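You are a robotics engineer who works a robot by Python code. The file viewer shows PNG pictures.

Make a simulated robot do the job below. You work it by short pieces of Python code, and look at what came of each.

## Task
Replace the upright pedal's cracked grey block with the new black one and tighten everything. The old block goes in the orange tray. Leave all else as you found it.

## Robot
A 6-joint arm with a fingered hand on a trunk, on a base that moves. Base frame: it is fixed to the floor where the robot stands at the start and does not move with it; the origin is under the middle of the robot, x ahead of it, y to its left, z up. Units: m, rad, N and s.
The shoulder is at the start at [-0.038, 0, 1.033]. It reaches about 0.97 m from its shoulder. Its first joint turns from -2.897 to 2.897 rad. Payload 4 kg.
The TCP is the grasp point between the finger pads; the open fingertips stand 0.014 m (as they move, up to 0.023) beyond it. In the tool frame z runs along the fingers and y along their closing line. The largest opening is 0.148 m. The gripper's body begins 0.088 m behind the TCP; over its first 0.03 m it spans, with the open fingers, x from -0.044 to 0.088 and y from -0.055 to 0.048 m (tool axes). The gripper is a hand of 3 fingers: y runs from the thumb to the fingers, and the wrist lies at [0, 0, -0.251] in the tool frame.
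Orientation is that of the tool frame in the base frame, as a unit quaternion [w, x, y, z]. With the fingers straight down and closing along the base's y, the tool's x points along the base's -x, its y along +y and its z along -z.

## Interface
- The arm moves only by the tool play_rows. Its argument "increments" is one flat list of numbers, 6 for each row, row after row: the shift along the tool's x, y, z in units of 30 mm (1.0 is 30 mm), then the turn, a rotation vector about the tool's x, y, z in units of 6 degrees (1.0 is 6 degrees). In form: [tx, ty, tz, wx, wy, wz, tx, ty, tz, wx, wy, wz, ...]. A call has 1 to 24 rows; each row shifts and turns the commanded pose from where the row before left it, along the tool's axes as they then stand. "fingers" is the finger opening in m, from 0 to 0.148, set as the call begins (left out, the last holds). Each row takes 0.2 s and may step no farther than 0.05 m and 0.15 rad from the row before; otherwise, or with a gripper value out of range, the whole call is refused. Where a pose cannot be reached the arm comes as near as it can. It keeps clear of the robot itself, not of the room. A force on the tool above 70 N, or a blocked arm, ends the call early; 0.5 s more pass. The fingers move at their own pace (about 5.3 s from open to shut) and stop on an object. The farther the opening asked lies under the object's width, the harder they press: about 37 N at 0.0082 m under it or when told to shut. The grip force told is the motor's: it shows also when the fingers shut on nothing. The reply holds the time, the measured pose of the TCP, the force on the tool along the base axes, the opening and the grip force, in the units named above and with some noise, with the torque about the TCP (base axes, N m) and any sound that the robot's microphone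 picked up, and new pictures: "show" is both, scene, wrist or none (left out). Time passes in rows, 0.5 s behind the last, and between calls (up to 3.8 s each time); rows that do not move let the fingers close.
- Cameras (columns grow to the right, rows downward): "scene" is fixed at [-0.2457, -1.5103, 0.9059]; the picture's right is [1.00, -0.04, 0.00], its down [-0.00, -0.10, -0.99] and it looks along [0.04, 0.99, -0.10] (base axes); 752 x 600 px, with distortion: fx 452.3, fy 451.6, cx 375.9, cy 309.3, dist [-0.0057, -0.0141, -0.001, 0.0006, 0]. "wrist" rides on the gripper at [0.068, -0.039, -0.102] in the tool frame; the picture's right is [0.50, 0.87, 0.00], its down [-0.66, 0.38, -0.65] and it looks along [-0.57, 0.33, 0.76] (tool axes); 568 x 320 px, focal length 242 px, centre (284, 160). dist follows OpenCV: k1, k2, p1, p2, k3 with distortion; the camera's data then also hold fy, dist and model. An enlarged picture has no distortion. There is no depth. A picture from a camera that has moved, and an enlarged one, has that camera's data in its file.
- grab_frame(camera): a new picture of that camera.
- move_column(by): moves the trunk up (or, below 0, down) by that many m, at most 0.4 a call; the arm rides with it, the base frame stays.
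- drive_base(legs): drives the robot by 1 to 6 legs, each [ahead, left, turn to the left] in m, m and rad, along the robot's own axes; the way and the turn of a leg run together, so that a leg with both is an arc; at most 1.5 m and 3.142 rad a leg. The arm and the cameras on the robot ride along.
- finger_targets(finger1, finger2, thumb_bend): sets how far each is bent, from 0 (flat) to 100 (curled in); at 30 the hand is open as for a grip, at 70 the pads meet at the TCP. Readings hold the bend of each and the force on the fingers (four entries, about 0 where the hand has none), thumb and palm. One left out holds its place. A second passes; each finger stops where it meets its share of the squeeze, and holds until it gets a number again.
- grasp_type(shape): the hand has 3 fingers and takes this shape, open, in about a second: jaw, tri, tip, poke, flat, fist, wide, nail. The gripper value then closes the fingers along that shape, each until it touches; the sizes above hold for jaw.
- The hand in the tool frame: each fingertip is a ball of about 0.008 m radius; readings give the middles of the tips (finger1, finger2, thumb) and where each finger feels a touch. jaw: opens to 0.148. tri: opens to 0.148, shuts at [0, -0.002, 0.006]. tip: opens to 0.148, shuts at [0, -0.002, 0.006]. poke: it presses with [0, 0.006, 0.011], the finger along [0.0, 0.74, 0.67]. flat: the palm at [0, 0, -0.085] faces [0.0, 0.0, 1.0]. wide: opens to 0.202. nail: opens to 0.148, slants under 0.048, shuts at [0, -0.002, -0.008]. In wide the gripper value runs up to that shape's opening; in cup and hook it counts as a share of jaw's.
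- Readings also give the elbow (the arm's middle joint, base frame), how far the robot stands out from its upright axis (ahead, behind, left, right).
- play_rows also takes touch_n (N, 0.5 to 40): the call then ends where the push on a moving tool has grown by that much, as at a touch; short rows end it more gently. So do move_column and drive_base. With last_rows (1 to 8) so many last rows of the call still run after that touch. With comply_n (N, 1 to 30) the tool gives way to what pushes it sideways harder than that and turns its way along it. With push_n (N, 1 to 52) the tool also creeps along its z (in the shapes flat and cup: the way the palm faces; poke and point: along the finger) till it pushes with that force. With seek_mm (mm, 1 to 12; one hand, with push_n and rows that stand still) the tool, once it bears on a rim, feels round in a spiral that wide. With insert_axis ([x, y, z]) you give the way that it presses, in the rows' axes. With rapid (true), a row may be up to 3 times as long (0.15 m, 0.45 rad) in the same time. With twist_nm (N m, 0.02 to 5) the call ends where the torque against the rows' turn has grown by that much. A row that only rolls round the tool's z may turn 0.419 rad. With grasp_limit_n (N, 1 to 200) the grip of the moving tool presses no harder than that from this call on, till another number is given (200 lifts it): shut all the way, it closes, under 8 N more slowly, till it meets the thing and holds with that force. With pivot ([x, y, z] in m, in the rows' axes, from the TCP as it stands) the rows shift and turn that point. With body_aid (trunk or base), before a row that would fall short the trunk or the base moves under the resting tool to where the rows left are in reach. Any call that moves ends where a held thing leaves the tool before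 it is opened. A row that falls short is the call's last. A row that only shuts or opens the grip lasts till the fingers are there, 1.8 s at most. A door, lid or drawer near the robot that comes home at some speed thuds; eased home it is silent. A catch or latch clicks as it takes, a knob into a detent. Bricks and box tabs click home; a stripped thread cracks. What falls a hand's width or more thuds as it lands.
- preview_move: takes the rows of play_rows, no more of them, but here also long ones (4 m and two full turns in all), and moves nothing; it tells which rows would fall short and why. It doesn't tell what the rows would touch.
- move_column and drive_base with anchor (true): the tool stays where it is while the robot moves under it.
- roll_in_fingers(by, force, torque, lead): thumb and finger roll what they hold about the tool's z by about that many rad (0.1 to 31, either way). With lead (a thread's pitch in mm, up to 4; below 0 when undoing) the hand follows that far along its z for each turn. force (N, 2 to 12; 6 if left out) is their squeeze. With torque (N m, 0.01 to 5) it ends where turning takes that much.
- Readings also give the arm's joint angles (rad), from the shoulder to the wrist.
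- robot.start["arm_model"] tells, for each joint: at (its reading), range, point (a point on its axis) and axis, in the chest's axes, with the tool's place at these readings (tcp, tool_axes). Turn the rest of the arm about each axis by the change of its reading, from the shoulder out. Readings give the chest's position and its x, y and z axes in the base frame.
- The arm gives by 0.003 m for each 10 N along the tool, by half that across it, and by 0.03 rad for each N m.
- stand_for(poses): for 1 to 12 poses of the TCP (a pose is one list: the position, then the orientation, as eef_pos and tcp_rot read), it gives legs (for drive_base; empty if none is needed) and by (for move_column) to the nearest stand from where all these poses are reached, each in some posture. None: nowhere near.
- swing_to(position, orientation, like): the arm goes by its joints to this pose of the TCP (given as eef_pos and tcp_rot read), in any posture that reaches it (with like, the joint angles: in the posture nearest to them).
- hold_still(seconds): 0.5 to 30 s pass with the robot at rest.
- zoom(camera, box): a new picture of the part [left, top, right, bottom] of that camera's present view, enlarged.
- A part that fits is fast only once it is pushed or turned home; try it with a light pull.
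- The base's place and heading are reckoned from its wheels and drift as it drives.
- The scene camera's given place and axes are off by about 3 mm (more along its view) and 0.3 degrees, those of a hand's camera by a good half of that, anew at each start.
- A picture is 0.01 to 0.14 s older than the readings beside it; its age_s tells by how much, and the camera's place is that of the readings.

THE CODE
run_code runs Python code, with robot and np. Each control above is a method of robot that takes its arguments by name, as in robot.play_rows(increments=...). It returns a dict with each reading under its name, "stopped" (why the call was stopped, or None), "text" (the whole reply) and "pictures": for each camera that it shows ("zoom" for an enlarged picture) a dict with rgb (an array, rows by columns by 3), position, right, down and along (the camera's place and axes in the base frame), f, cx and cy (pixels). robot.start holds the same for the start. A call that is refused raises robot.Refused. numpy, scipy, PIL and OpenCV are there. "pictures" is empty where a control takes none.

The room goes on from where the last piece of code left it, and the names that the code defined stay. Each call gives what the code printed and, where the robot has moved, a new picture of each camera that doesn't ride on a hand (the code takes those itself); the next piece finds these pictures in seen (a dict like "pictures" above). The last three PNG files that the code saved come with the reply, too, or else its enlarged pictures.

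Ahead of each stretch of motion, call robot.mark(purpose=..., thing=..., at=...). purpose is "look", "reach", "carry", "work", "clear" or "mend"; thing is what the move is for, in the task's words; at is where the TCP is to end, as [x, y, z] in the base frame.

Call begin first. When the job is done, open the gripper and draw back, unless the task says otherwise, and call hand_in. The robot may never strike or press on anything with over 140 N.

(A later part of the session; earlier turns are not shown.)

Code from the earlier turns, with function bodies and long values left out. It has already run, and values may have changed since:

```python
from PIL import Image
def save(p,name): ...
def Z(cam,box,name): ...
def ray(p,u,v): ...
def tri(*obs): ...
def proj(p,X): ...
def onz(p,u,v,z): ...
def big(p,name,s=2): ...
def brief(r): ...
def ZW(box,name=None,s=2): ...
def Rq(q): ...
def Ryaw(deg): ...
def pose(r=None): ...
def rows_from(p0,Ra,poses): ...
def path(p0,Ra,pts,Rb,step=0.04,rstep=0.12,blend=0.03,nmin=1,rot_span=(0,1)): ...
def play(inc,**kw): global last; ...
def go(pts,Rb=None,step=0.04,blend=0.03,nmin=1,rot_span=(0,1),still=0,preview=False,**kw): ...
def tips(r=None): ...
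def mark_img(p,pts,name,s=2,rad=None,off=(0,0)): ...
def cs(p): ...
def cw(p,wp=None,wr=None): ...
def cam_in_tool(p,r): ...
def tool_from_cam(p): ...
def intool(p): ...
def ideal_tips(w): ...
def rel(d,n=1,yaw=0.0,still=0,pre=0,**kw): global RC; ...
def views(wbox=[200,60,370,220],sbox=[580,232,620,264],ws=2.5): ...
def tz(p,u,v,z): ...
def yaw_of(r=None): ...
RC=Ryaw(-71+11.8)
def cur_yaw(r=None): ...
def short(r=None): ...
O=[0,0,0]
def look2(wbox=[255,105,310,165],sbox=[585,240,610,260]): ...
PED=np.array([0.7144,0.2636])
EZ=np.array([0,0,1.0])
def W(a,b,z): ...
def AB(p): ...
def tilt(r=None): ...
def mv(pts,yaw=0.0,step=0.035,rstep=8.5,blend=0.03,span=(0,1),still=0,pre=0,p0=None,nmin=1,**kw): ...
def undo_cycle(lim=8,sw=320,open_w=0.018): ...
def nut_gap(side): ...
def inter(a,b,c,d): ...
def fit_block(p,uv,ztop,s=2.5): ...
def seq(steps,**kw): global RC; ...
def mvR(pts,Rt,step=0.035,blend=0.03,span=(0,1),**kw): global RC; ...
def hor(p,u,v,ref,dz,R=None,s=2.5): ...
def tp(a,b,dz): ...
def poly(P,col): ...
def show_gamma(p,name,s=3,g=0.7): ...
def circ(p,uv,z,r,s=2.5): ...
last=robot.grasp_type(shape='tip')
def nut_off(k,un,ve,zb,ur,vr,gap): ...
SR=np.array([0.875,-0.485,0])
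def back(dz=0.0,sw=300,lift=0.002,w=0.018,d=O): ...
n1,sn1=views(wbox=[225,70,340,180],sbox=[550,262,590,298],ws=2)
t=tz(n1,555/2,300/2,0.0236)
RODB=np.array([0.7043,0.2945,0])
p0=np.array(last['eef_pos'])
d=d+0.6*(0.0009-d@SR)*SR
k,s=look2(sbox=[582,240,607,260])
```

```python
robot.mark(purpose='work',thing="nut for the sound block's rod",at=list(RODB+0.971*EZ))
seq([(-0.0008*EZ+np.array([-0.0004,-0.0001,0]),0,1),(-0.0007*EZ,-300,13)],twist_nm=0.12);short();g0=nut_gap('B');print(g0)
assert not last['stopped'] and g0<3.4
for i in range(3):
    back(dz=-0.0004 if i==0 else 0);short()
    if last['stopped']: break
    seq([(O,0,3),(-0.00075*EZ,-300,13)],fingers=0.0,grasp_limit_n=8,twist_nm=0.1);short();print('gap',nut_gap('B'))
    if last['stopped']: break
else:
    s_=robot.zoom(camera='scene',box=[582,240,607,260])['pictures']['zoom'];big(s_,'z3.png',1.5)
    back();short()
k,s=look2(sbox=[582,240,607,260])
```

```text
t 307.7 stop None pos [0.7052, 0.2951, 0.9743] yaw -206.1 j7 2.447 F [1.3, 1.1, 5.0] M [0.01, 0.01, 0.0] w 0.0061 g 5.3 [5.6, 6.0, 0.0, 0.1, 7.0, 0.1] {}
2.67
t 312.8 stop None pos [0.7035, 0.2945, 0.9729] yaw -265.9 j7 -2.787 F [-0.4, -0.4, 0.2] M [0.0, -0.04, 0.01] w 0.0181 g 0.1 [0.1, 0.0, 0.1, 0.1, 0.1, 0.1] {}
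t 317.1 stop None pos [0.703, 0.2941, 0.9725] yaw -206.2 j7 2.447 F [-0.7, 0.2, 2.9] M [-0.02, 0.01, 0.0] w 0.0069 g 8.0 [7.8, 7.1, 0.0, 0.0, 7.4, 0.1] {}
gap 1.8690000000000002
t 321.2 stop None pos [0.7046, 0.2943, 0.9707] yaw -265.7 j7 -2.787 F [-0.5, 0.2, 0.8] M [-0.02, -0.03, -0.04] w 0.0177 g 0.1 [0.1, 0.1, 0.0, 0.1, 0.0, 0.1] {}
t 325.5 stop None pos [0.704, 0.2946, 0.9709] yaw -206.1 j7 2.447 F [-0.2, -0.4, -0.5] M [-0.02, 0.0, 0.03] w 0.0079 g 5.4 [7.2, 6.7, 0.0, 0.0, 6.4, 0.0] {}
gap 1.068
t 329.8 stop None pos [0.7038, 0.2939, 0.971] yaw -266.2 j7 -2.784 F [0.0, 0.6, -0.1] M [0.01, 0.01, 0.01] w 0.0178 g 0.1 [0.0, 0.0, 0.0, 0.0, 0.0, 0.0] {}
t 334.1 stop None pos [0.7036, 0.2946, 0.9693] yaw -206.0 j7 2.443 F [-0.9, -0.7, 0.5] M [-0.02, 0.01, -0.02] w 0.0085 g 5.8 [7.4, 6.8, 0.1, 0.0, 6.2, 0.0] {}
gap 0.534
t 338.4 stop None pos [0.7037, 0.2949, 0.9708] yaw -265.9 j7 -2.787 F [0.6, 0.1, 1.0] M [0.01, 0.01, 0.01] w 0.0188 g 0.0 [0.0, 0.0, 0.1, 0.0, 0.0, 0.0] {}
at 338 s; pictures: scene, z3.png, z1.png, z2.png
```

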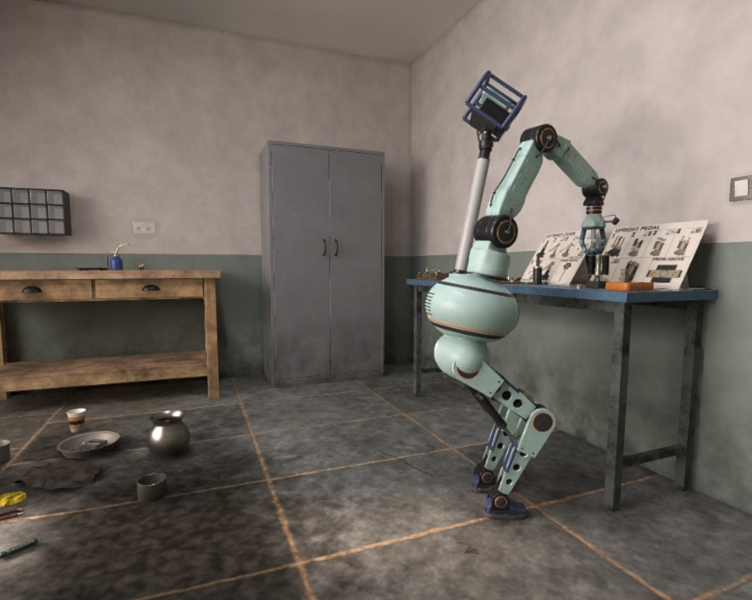

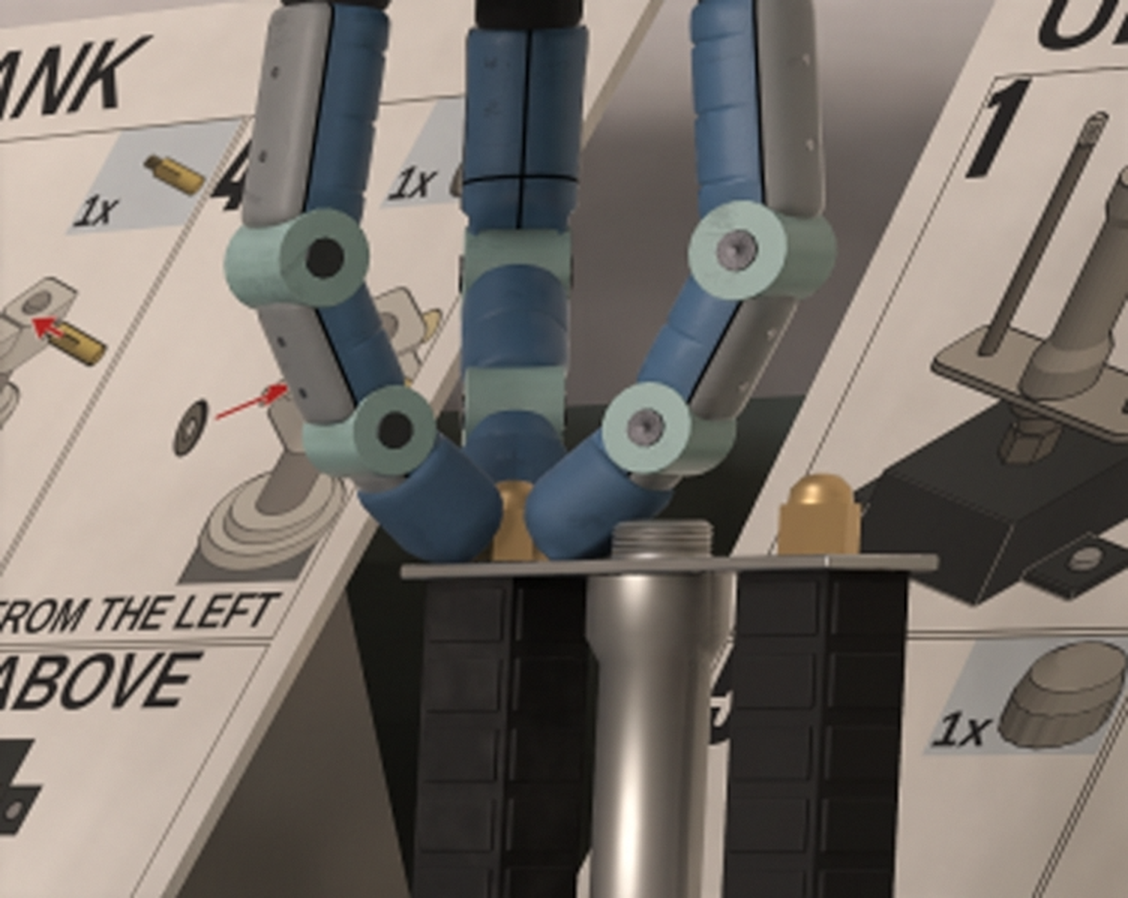

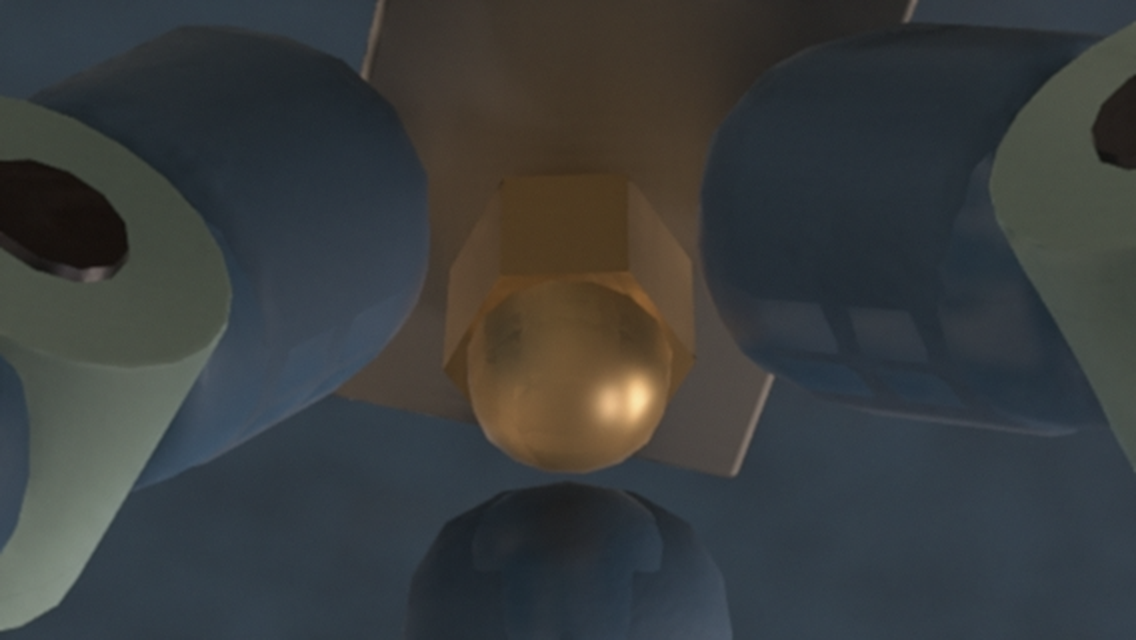

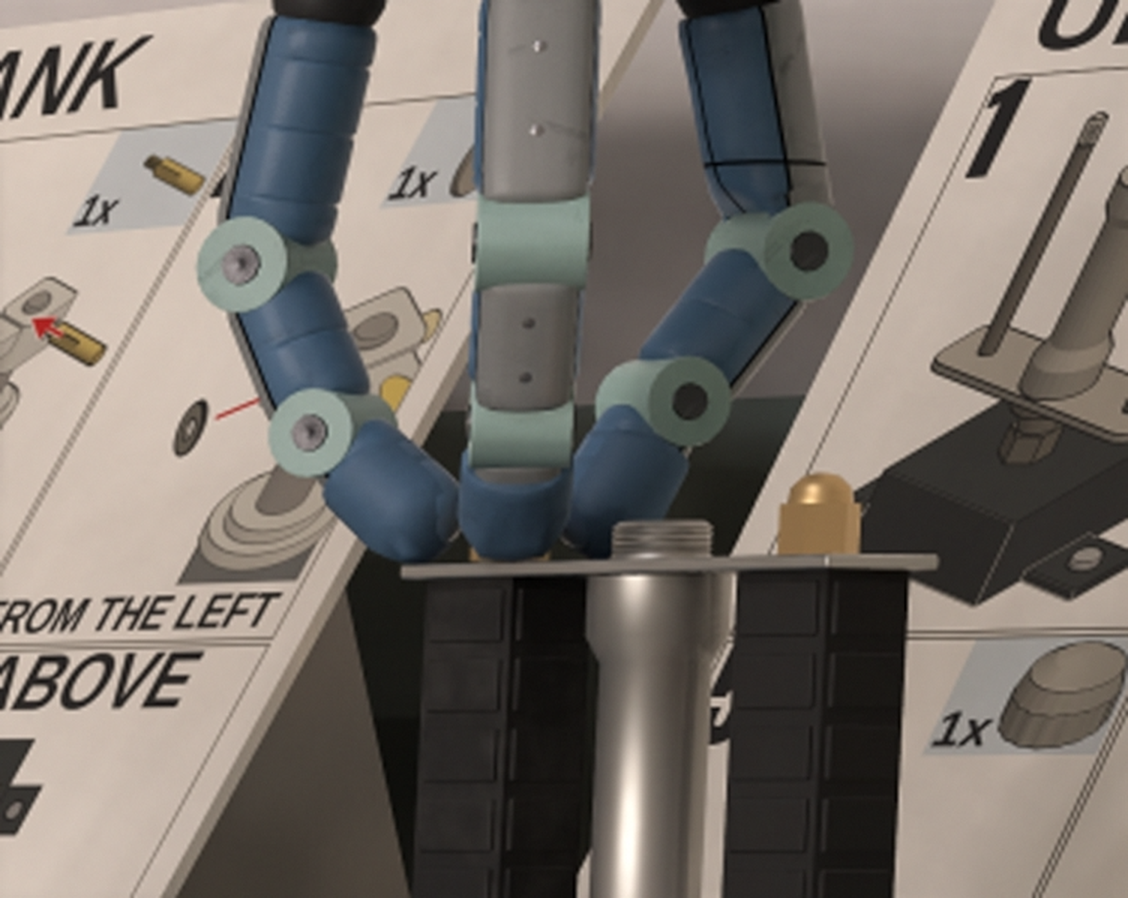

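```python
def wind(r=None):
    f=np.array((r or last)['fingertips']);return 1e3*((f[0][0]*0.5-f[0][1]*0.866)+(f[1][0]*0.5+f[1][1]*0.866))/2
seq([(O,0,3),(-0.0003*EZ,-225,11)],fingers=0.0,grasp_limit_n=16,twist_nm=0.15);short();tot=225;print(tot,'wind',wind(),last['fingertips'])
ims=[]
while tot<320 and not last['stopped']:
    seq([(-0.0002*EZ,-24,3)],twist_nm=0.15);tot+=24;short();print(tot,'wind',wind(),last['fingertips'])
    ims.append(np.asarray(ZW([255,105,310,165])['rgb']))
    if wind()>3.0: break
Image.fromarray(np.vstack(ims).astype(np.uint8)).save('z3.png')
k,s=look2(sbox=[582,240,607,260])
```

```text
t 342.2 stop None pos [0.7035, 0.2946, 0.9707] yaw -131.0 j7 1.138 F [0.2, -0.9, 3.0] M [-0.02, -0.03, 0.0] w 0.0088 g 16.1 [14.0, 13.3, 0.0, 0.0, 13.7, 0.0] {}
225 wind -0.0017999999999997185 [[0.0091, 0.0049, 0.0053], [-0.0098, 0.0053, 0.0047], [-0.0001, -0.0101, 0.0037]]
t 343.2 stop None pos [0.7036, 0.2947, 0.9705] yaw -154.9 j7 1.555 F [-0.3, -1.3, 4.8] M [0.04, 0.02, 0.05] w 0.0088 g 16.3 [14.7, 14.2, 0.0, 0.1, 14.3, 0.0] {}
249 wind -0.47809999999999997 [[0.0091, 0.006, 0.0046], [-0.0098, 0.0053, 0.0047], [-0.0001, -0.0101, 0.0037]]
t 344.1 stop None pos [0.7034, 0.2948, 0.9709] yaw -178.9 j7 1.974 F [-0.1, 0.6, 5.4] M [0.02, 0.0, 0.03] w 0.0081 g 15.8 [15.9, 13.0, 0.0, 0.0, 14.4, 0.1] {}
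273 wind 0.8562000000000005 [[0.0091, 0.005, 0.0048], [-0.0081, 0.0064, 0.0053], [-0.0005, -0.0104, 0.0046]]
t 345.0 stop None pos [0.7033, 0.2949, 0.9711] yaw -203.0 j7 2.402 F [-0.2, -0.9, 6.0] M [0.0, -0.04, 0.08] w 0.008 g 15.8 [15.9, 12.2, 0.0, 0.1, 15.0, 0.1] {}
297 wind 1.5008000000000001 [[0.0096, 0.0038, 0.0051], [-0.0081, 0.0064, 0.0053], [-0.0005, -0.0104, 0.0046]]
t 346.0 stop None pos [0.7051, 0.2942, 0.9721] yaw -226.9 j7 2.817 F [0.1, -1.2, 6.9] M [0.01, -0.03, 0.06] w 0.0085 g 15.9 [14.4, 15.9, 0.1, 0.1, 15.3, 0.0] {}
321 wind 2.3302000000000005 [[0.0095, 0.0035, 0.0045], [-0.0078, 0.0079, 0.0052], [0.0001, -0.0088, 0.003]]
at 346 s; pictures: scene, z3.png, z1.png, z2.png
```

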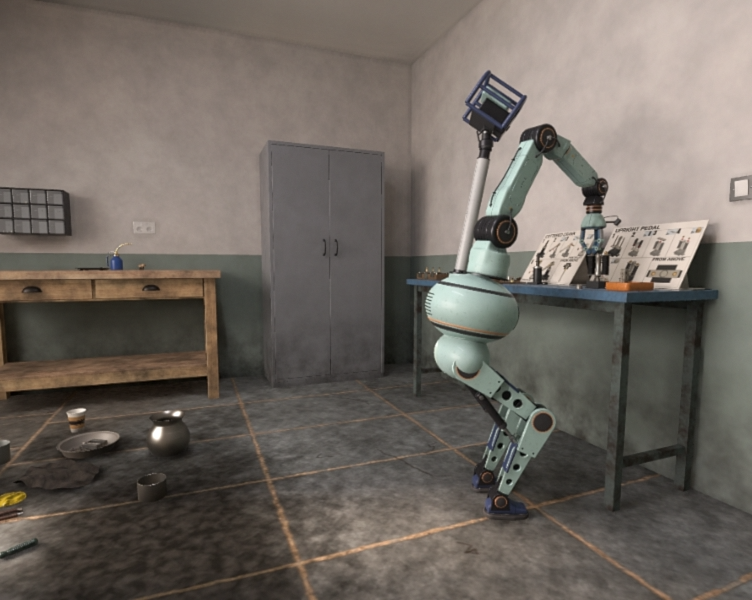

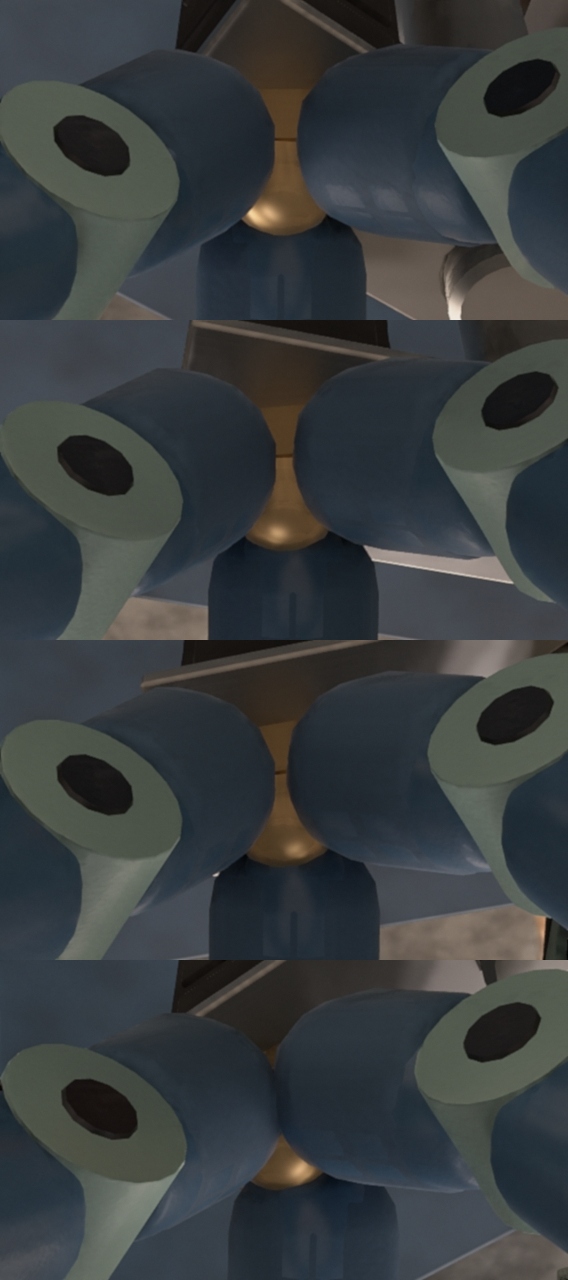

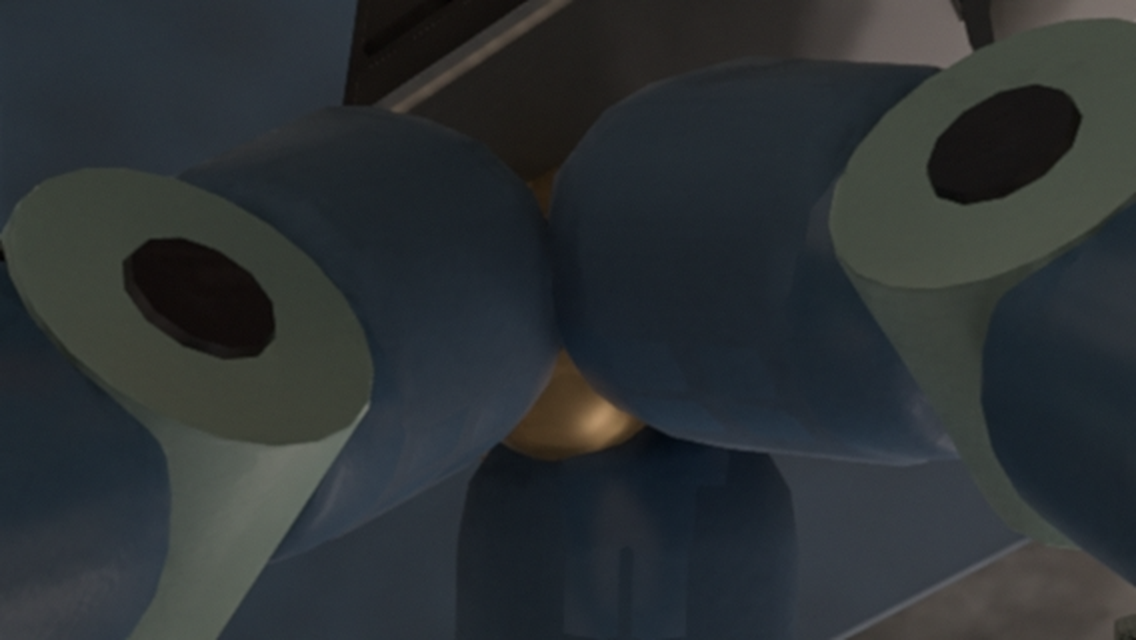

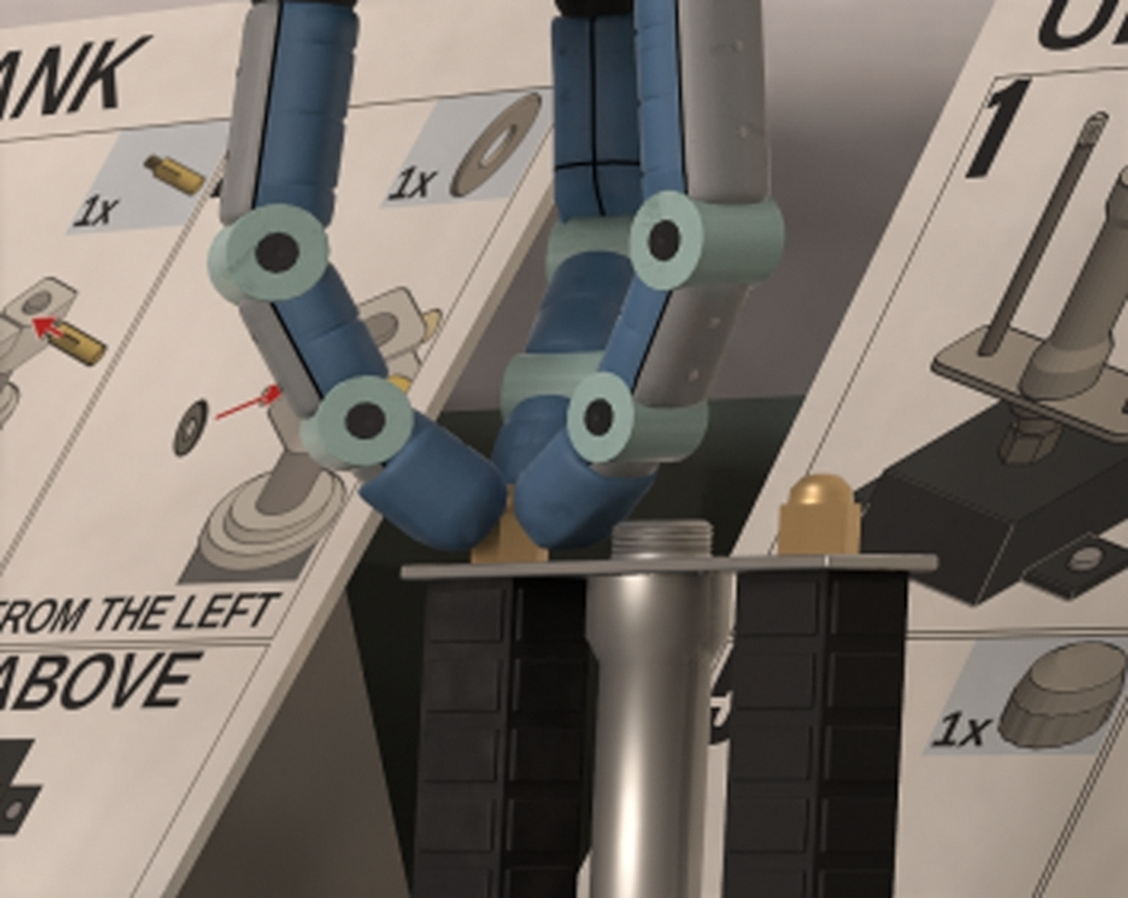

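```python
import inspect
robot.mark(purpose='work',thing='nut over the sound block (tighten)',at=[0.7045,0.2945,0.971])
back(sw=90,lift=0.0015);short()
k,s=look2()
```

```text
t 348.9 stop None pos [0.7035, 0.2945, 0.9678] yaw -136.8 j7 1.246 F [-1.3, 0.9, 0.5] M [0.0, -0.01, -0.01] w 0.0171 g 0.1 [0.6, 0.1, 0.1, 0.1, 1.5, 0.1] {}
at 349 s; pictures: scene, z1.png, z2.png
```

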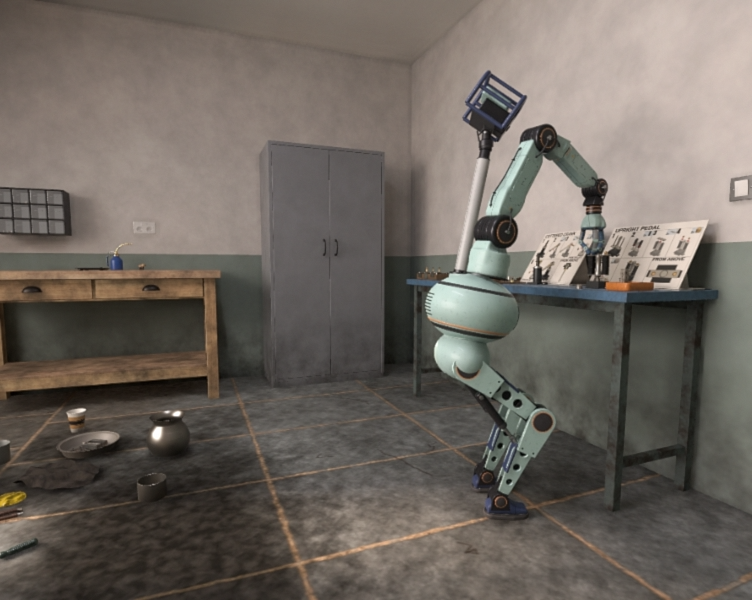

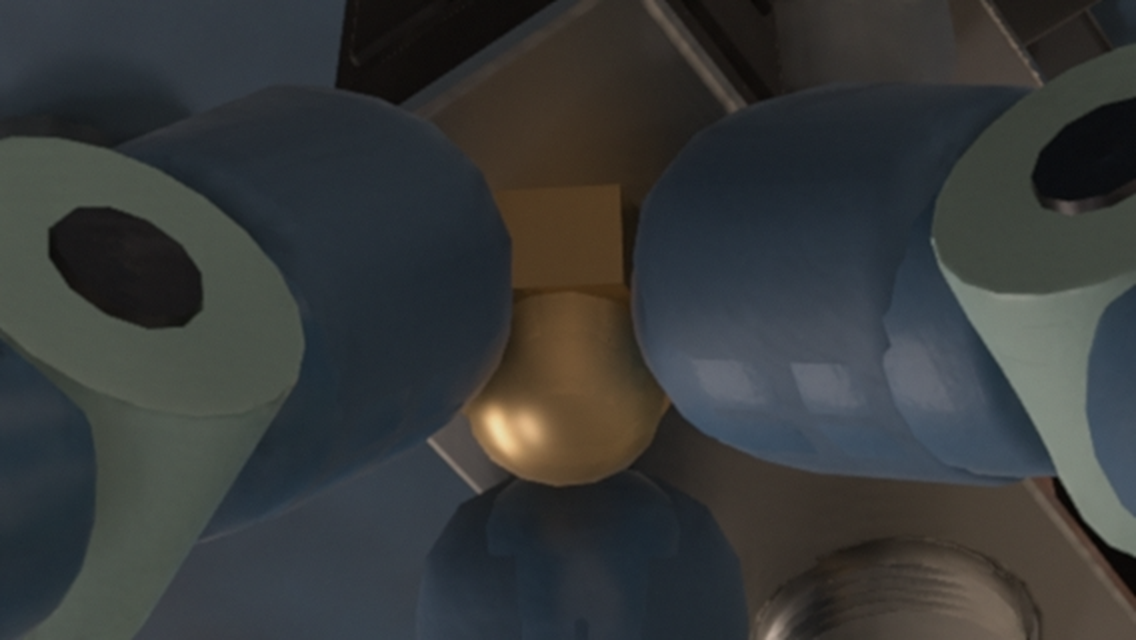

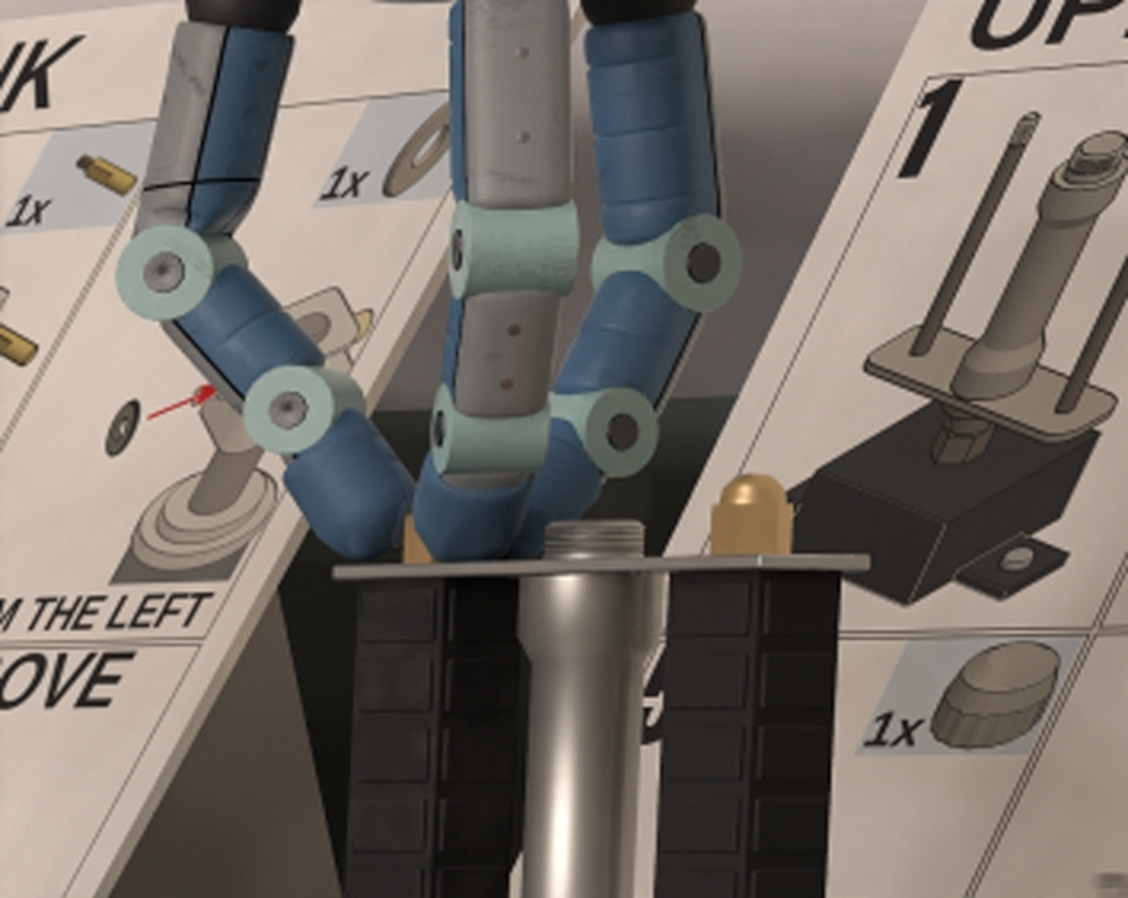

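```python
seq([(O,0,3),(O,-50,7),(O,0,2)],fingers=0.0,grasp_limit_n=22,twist_nm=0.15);short();print(wind(),last['fingertips'],last['touch'])
k,s=look2()
```

```text
t 352.4 stop None pos [0.7065, 0.2938, 0.9737] yaw -186.9 j7 2.117 F [1.37, -3.42, 10.49] M [-0.05, 0.01, -0.03] w 0.013 g 21.9 [15.6, 20.3, 0.0, 0.0, 18.3, 0.1] {}
2.3717 [[0.0064, 0.0036, 0.0015], [-0.0054, 0.0085, 0.0041], [0.0004, -0.0074, 0.0006]] [[0.0038, 0.001, 0.0092], [-0.0042, 0.0034, 0.0103], [-0.0009, -0.0038, 0.0045]]
at 352 s; pictures: scene, z1.png, z2.png
```

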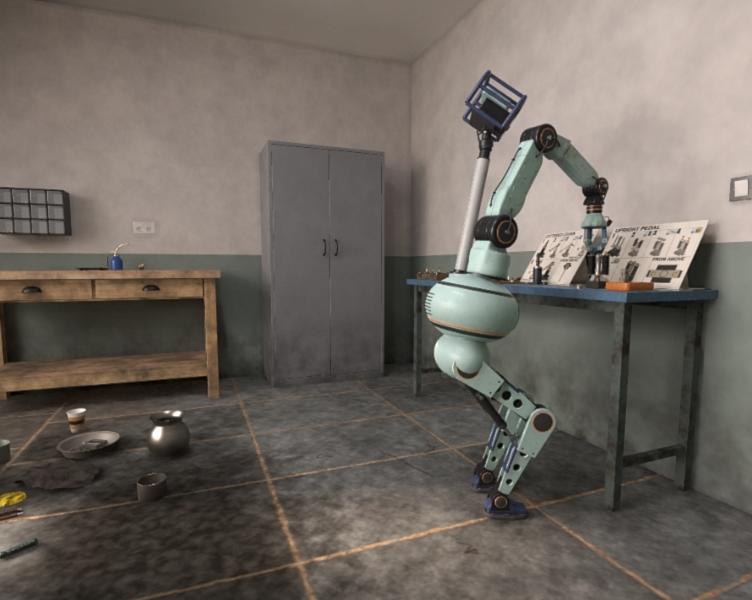

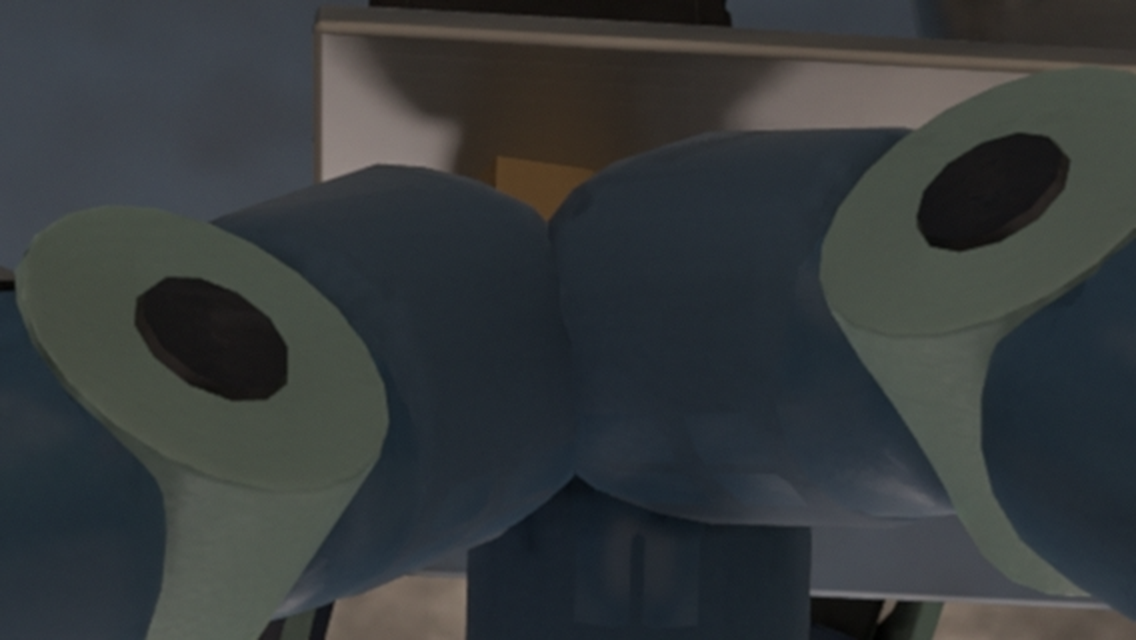

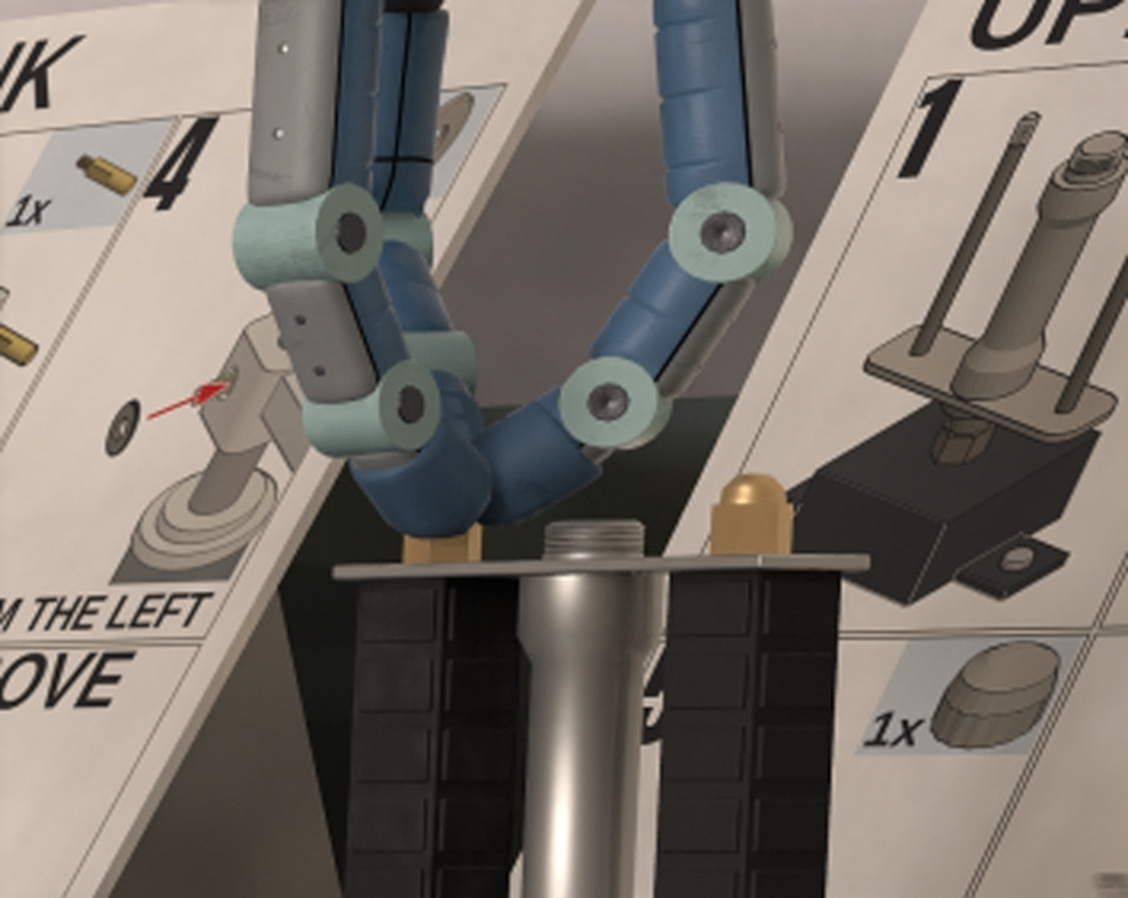

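```python
robot.mark(purpose='clear',thing='nut over the sound block',at=[0.7045,0.2945,0.978])
seq([(0.004*EZ,0,1),(0.005*EZ,0,1)],fingers=0.022,grasp_limit_n=8);short()
CP=np.array([0.6236,0.2336,0.0])
robot.mark(purpose='reach',thing='cap',at=[0.6236,0.2336,0.8403])
p=np.array(last['eef_pos'])
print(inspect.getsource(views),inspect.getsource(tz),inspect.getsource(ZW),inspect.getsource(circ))
```

```text
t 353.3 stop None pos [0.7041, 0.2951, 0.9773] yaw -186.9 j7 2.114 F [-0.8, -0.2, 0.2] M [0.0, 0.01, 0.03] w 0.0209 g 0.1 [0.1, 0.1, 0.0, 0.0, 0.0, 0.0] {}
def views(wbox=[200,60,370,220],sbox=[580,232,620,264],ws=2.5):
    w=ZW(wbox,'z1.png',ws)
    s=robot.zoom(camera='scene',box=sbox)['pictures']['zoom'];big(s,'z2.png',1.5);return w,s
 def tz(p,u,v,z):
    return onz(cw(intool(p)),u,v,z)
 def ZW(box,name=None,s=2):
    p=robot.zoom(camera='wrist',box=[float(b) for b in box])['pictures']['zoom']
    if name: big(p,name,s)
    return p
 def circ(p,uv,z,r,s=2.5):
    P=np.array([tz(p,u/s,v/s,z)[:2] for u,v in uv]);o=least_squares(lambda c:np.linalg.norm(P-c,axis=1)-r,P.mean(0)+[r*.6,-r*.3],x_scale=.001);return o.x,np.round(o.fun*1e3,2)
at 353 s; pictures: scene
```

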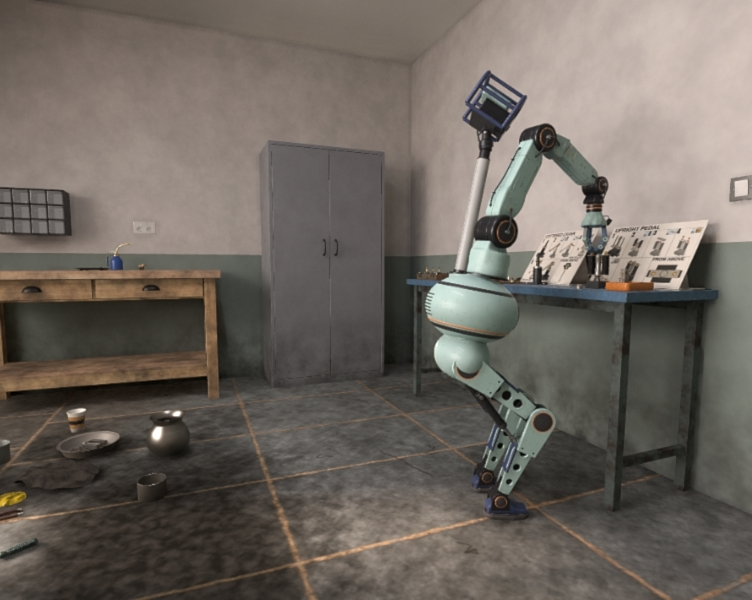

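```python
mv([[p[0],p[1],0.998],[CP[0],CP[1],0.995],[CP[0],CP[1],0.860]],yaw=115.9,span=(0.0,0.72),blend=0.02,fingers=0.033);short()
w,s=views([225,75,345,190],[555,262,595,294],2)
```

```text
t 357.4 stop None pos [0.625, 0.233, 0.8588] yaw -71.0 j7 0.033 F [0.2, 0.6, 0.0] M [-0.01, 0.03, -0.03] w 0.0337 g 0.2 [0.0, 0.0, 0.0, 0.0, 0.0, 0.1] {}
at 357 s; pictures: scene, z1.png, z2.png
```

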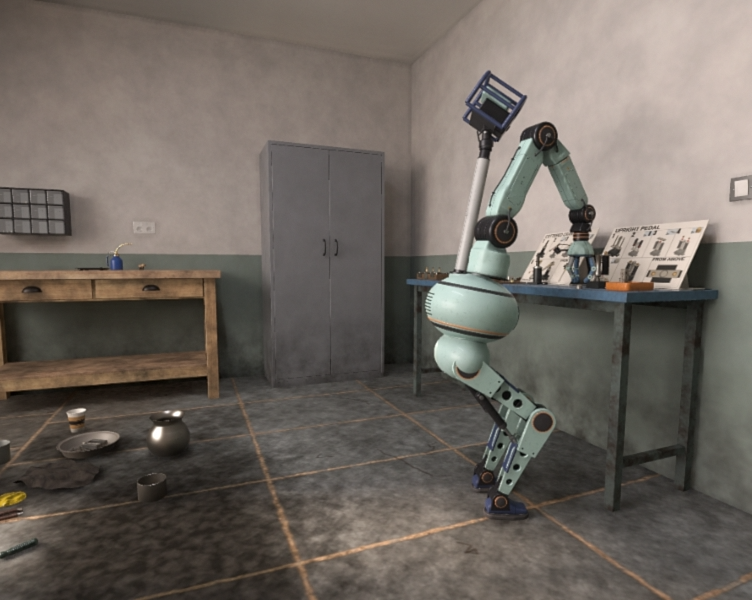

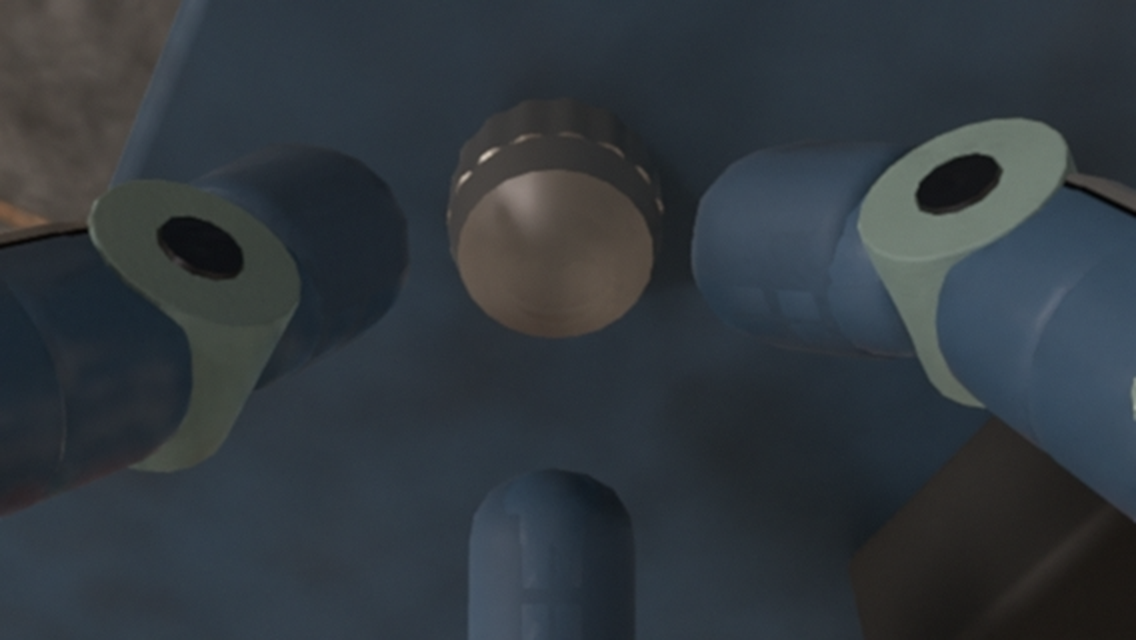

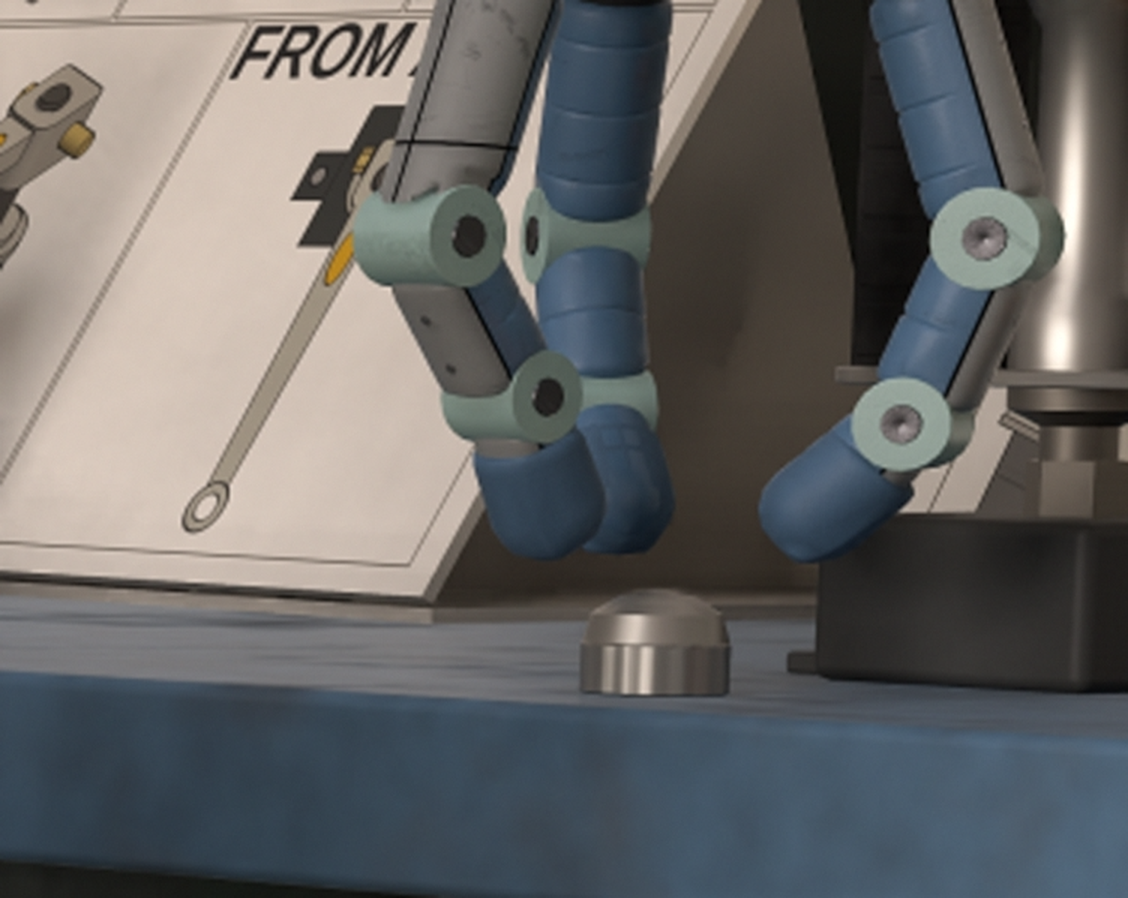

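```python
for z in (0.023,0.0245,0.026):
    P=np.array([tz(w,u/2,v/2,z) for u,v in [(458,250),(654,250),(555,170),(555,338)]])
    print(z,np.round(P*1e3,1).tolist(),'c',(P[2]+P[3])/2*1e3,'d',np.linalg.norm(P[0]-P[1]),np.linalg.norm(P[2]-P[3]))
print(tz(w,553/2,98/2,0.040),tz(w,553/2,133/2,0.031))
print(last['fingertips'])
ps=np.array([robot.grab_frame(camera='scene')['eef_pos'] for _ in range(6)]);print(ps.mean(0),ps.std(0))
```

```text
0.023 [[-3.3, -9.8, 23.0], [7.2, 8.4, 23.0], [10.1, -5.5, 23.0], [-8.1, 5.0, 23.0]] c [ 1.0413 -0.2568 23.    ] d 0.02102819979171743 0.02098995063176841
0.0245 [[-4.2, -9.4, 24.5], [6.5, 9.0, 24.5], [9.4, -5.1, 24.5], [-9.0, 5.5, 24.5]] c [ 0.2312  0.1998 24.5   ] d 0.021280538189218035 0.021241830039349627
0.026 [[-5.0, -9.1, 26.0], [5.7, 9.6, 26.0], [8.7, -4.7, 26.0], [-9.9, 6.0, 26.0]] c [-0.5789  0.6564 26.    ] d 0.02153287658671865 0.021493709446930853
[ 0.0099 -0.0056  0.04  ] [ 0.0101 -0.0057  0.031 ]
[[0.0206, 0.0125, 0.0065], [-0.0211, 0.0116, 0.0057], [0.0002, -0.0225, 0.0065]]
Traceback (most recent call last):
  File "code86", line 6, in <module>
    ps=np.array([robot.grab_frame(camera='scene')['eef_pos'] for _ in range(6)]);print(ps.mean(0),ps.std(0))
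                 ~~~~~~~~~~~~~~~~~~~~~~~~~~~~~~~~^^^^^^^^^^^
KeyError: 'eef_pos'
at 357 s; pictures: none, as the robot has not moved
```

```python
seq([(-0.0175*EZ,0,2)]);short()
seq([(O,0,3)],fingers=0.0,grasp_limit_n=7);short();print(last['fingertips'],last['touch'])
w,s=views([225,75,345,190],[565,270,590,290],2)
```

```text
t 358.3 stop None pos [0.6233, 0.2337, 0.8401] yaw -71.0 j7 0.04 F [0.2, 0.1, -0.1] M [0.0, 0.02, -0.01] w 0.0337 g 0.0 [0.0, 0.0, 0.0, 0.0, 0.1, 0.0] {}
t 360.2 stop None pos [0.6232, 0.234, 0.8401] yaw -71.0 j7 0.042 F [0.11, -0.02, 0.05] M [0.01, -0.01, 0.0] w 0.0179 g 5.8 [4.2, 4.8, 0.0, 0.0, 3.7, 0.0] {}
[[0.0138, 0.0081, 0.0062], [-0.0146, 0.0074, 0.0058], [0.0005, -0.0154, 0.0047]] [[0.0089, 0.0064, 0.0074], [-0.0087, 0.006, 0.0071], [-0.0002, -0.0096, 0.0069]]
at 360 s; pictures: scene, z1.png, z2.png
```

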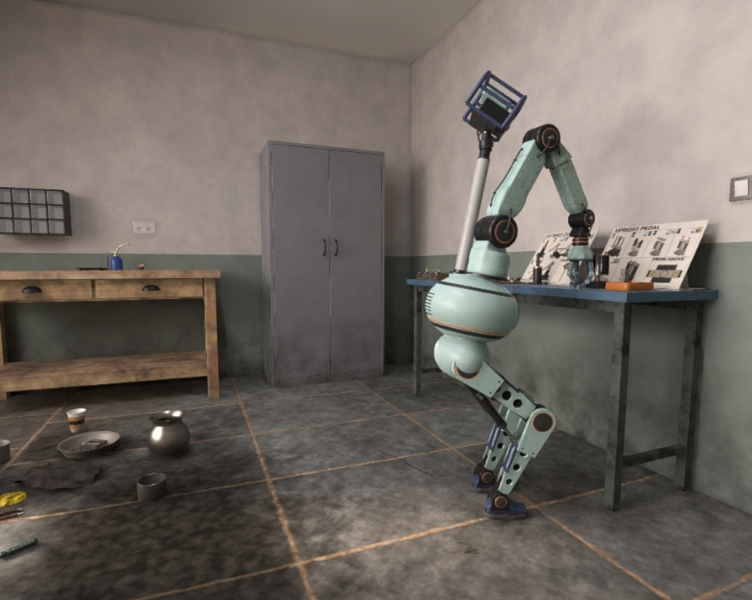

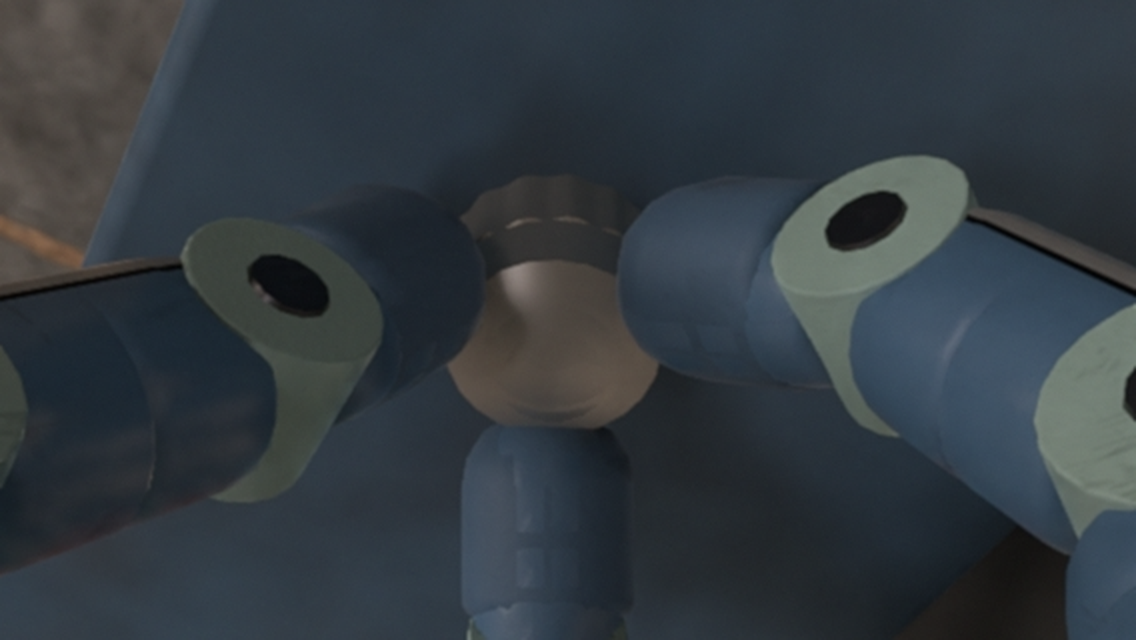

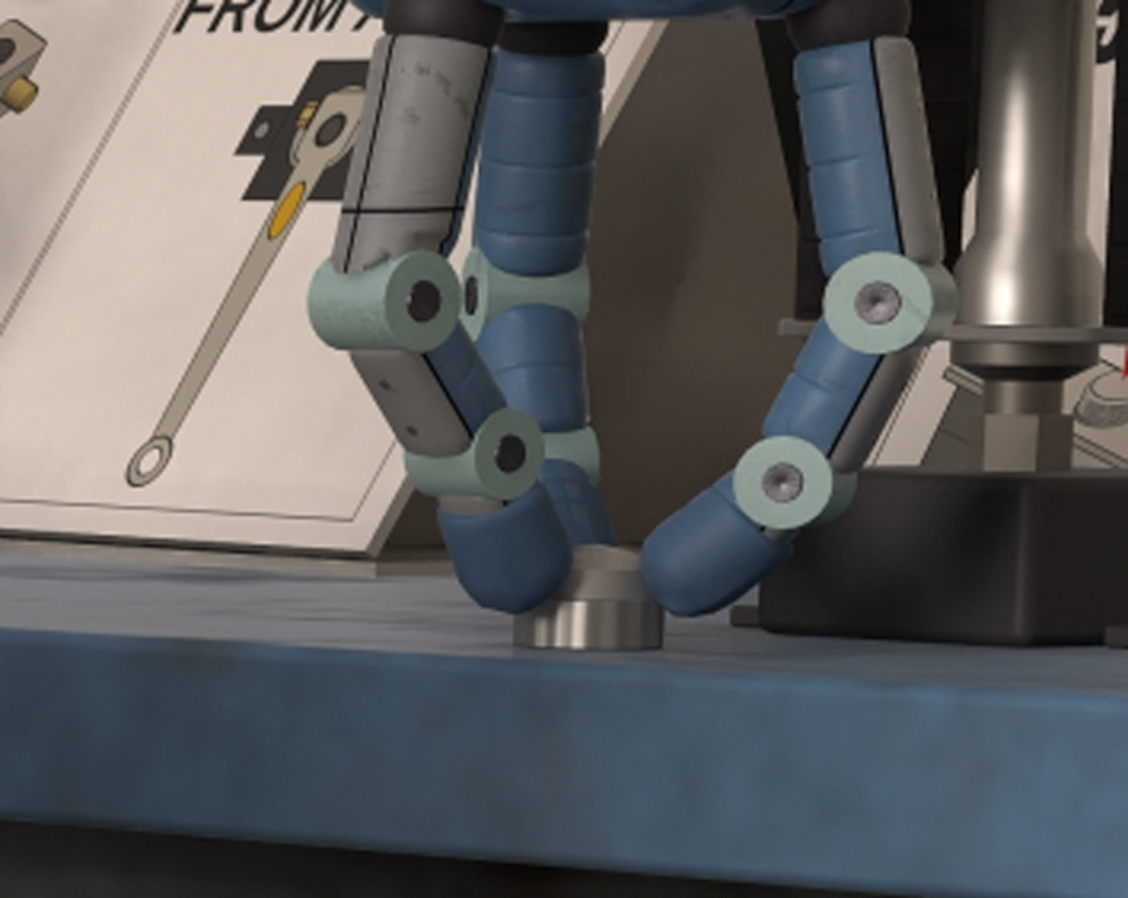

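```python
robot.mark(purpose='carry',thing='cap',at=[float(PED[0]),float(PED[1]),0.982])
p=np.array([0.6233,0.2338,0.8401])
mv([[p[0],p[1],1.005],[PED[0],PED[1],1.003],[PED[0],PED[1],0.990]],yaw=161.8,span=(0.07,0.98),blend=0.025,p0=p);short();print(last['fingertips'])
k,s=look2(wbox=[245,85,320,165])
```

```text
t 364.9 stop None pos [0.7134, 0.2615, 0.991] yaw -269.4 j7 -2.813 F [-0.9, 0.3, 0.2] M [-0.01, 0.05, 0.02] w 0.0184 g 6.9 [5.2, 5.8, 0.0, 0.1, 4.7, 0.1] {}
[[0.0138, 0.0084, 0.0052], [-0.0142, 0.0066, 0.0057], [0.0005, -0.0154, 0.0047]]
at 365 s; pictures: scene, z1.png, z2.png
```

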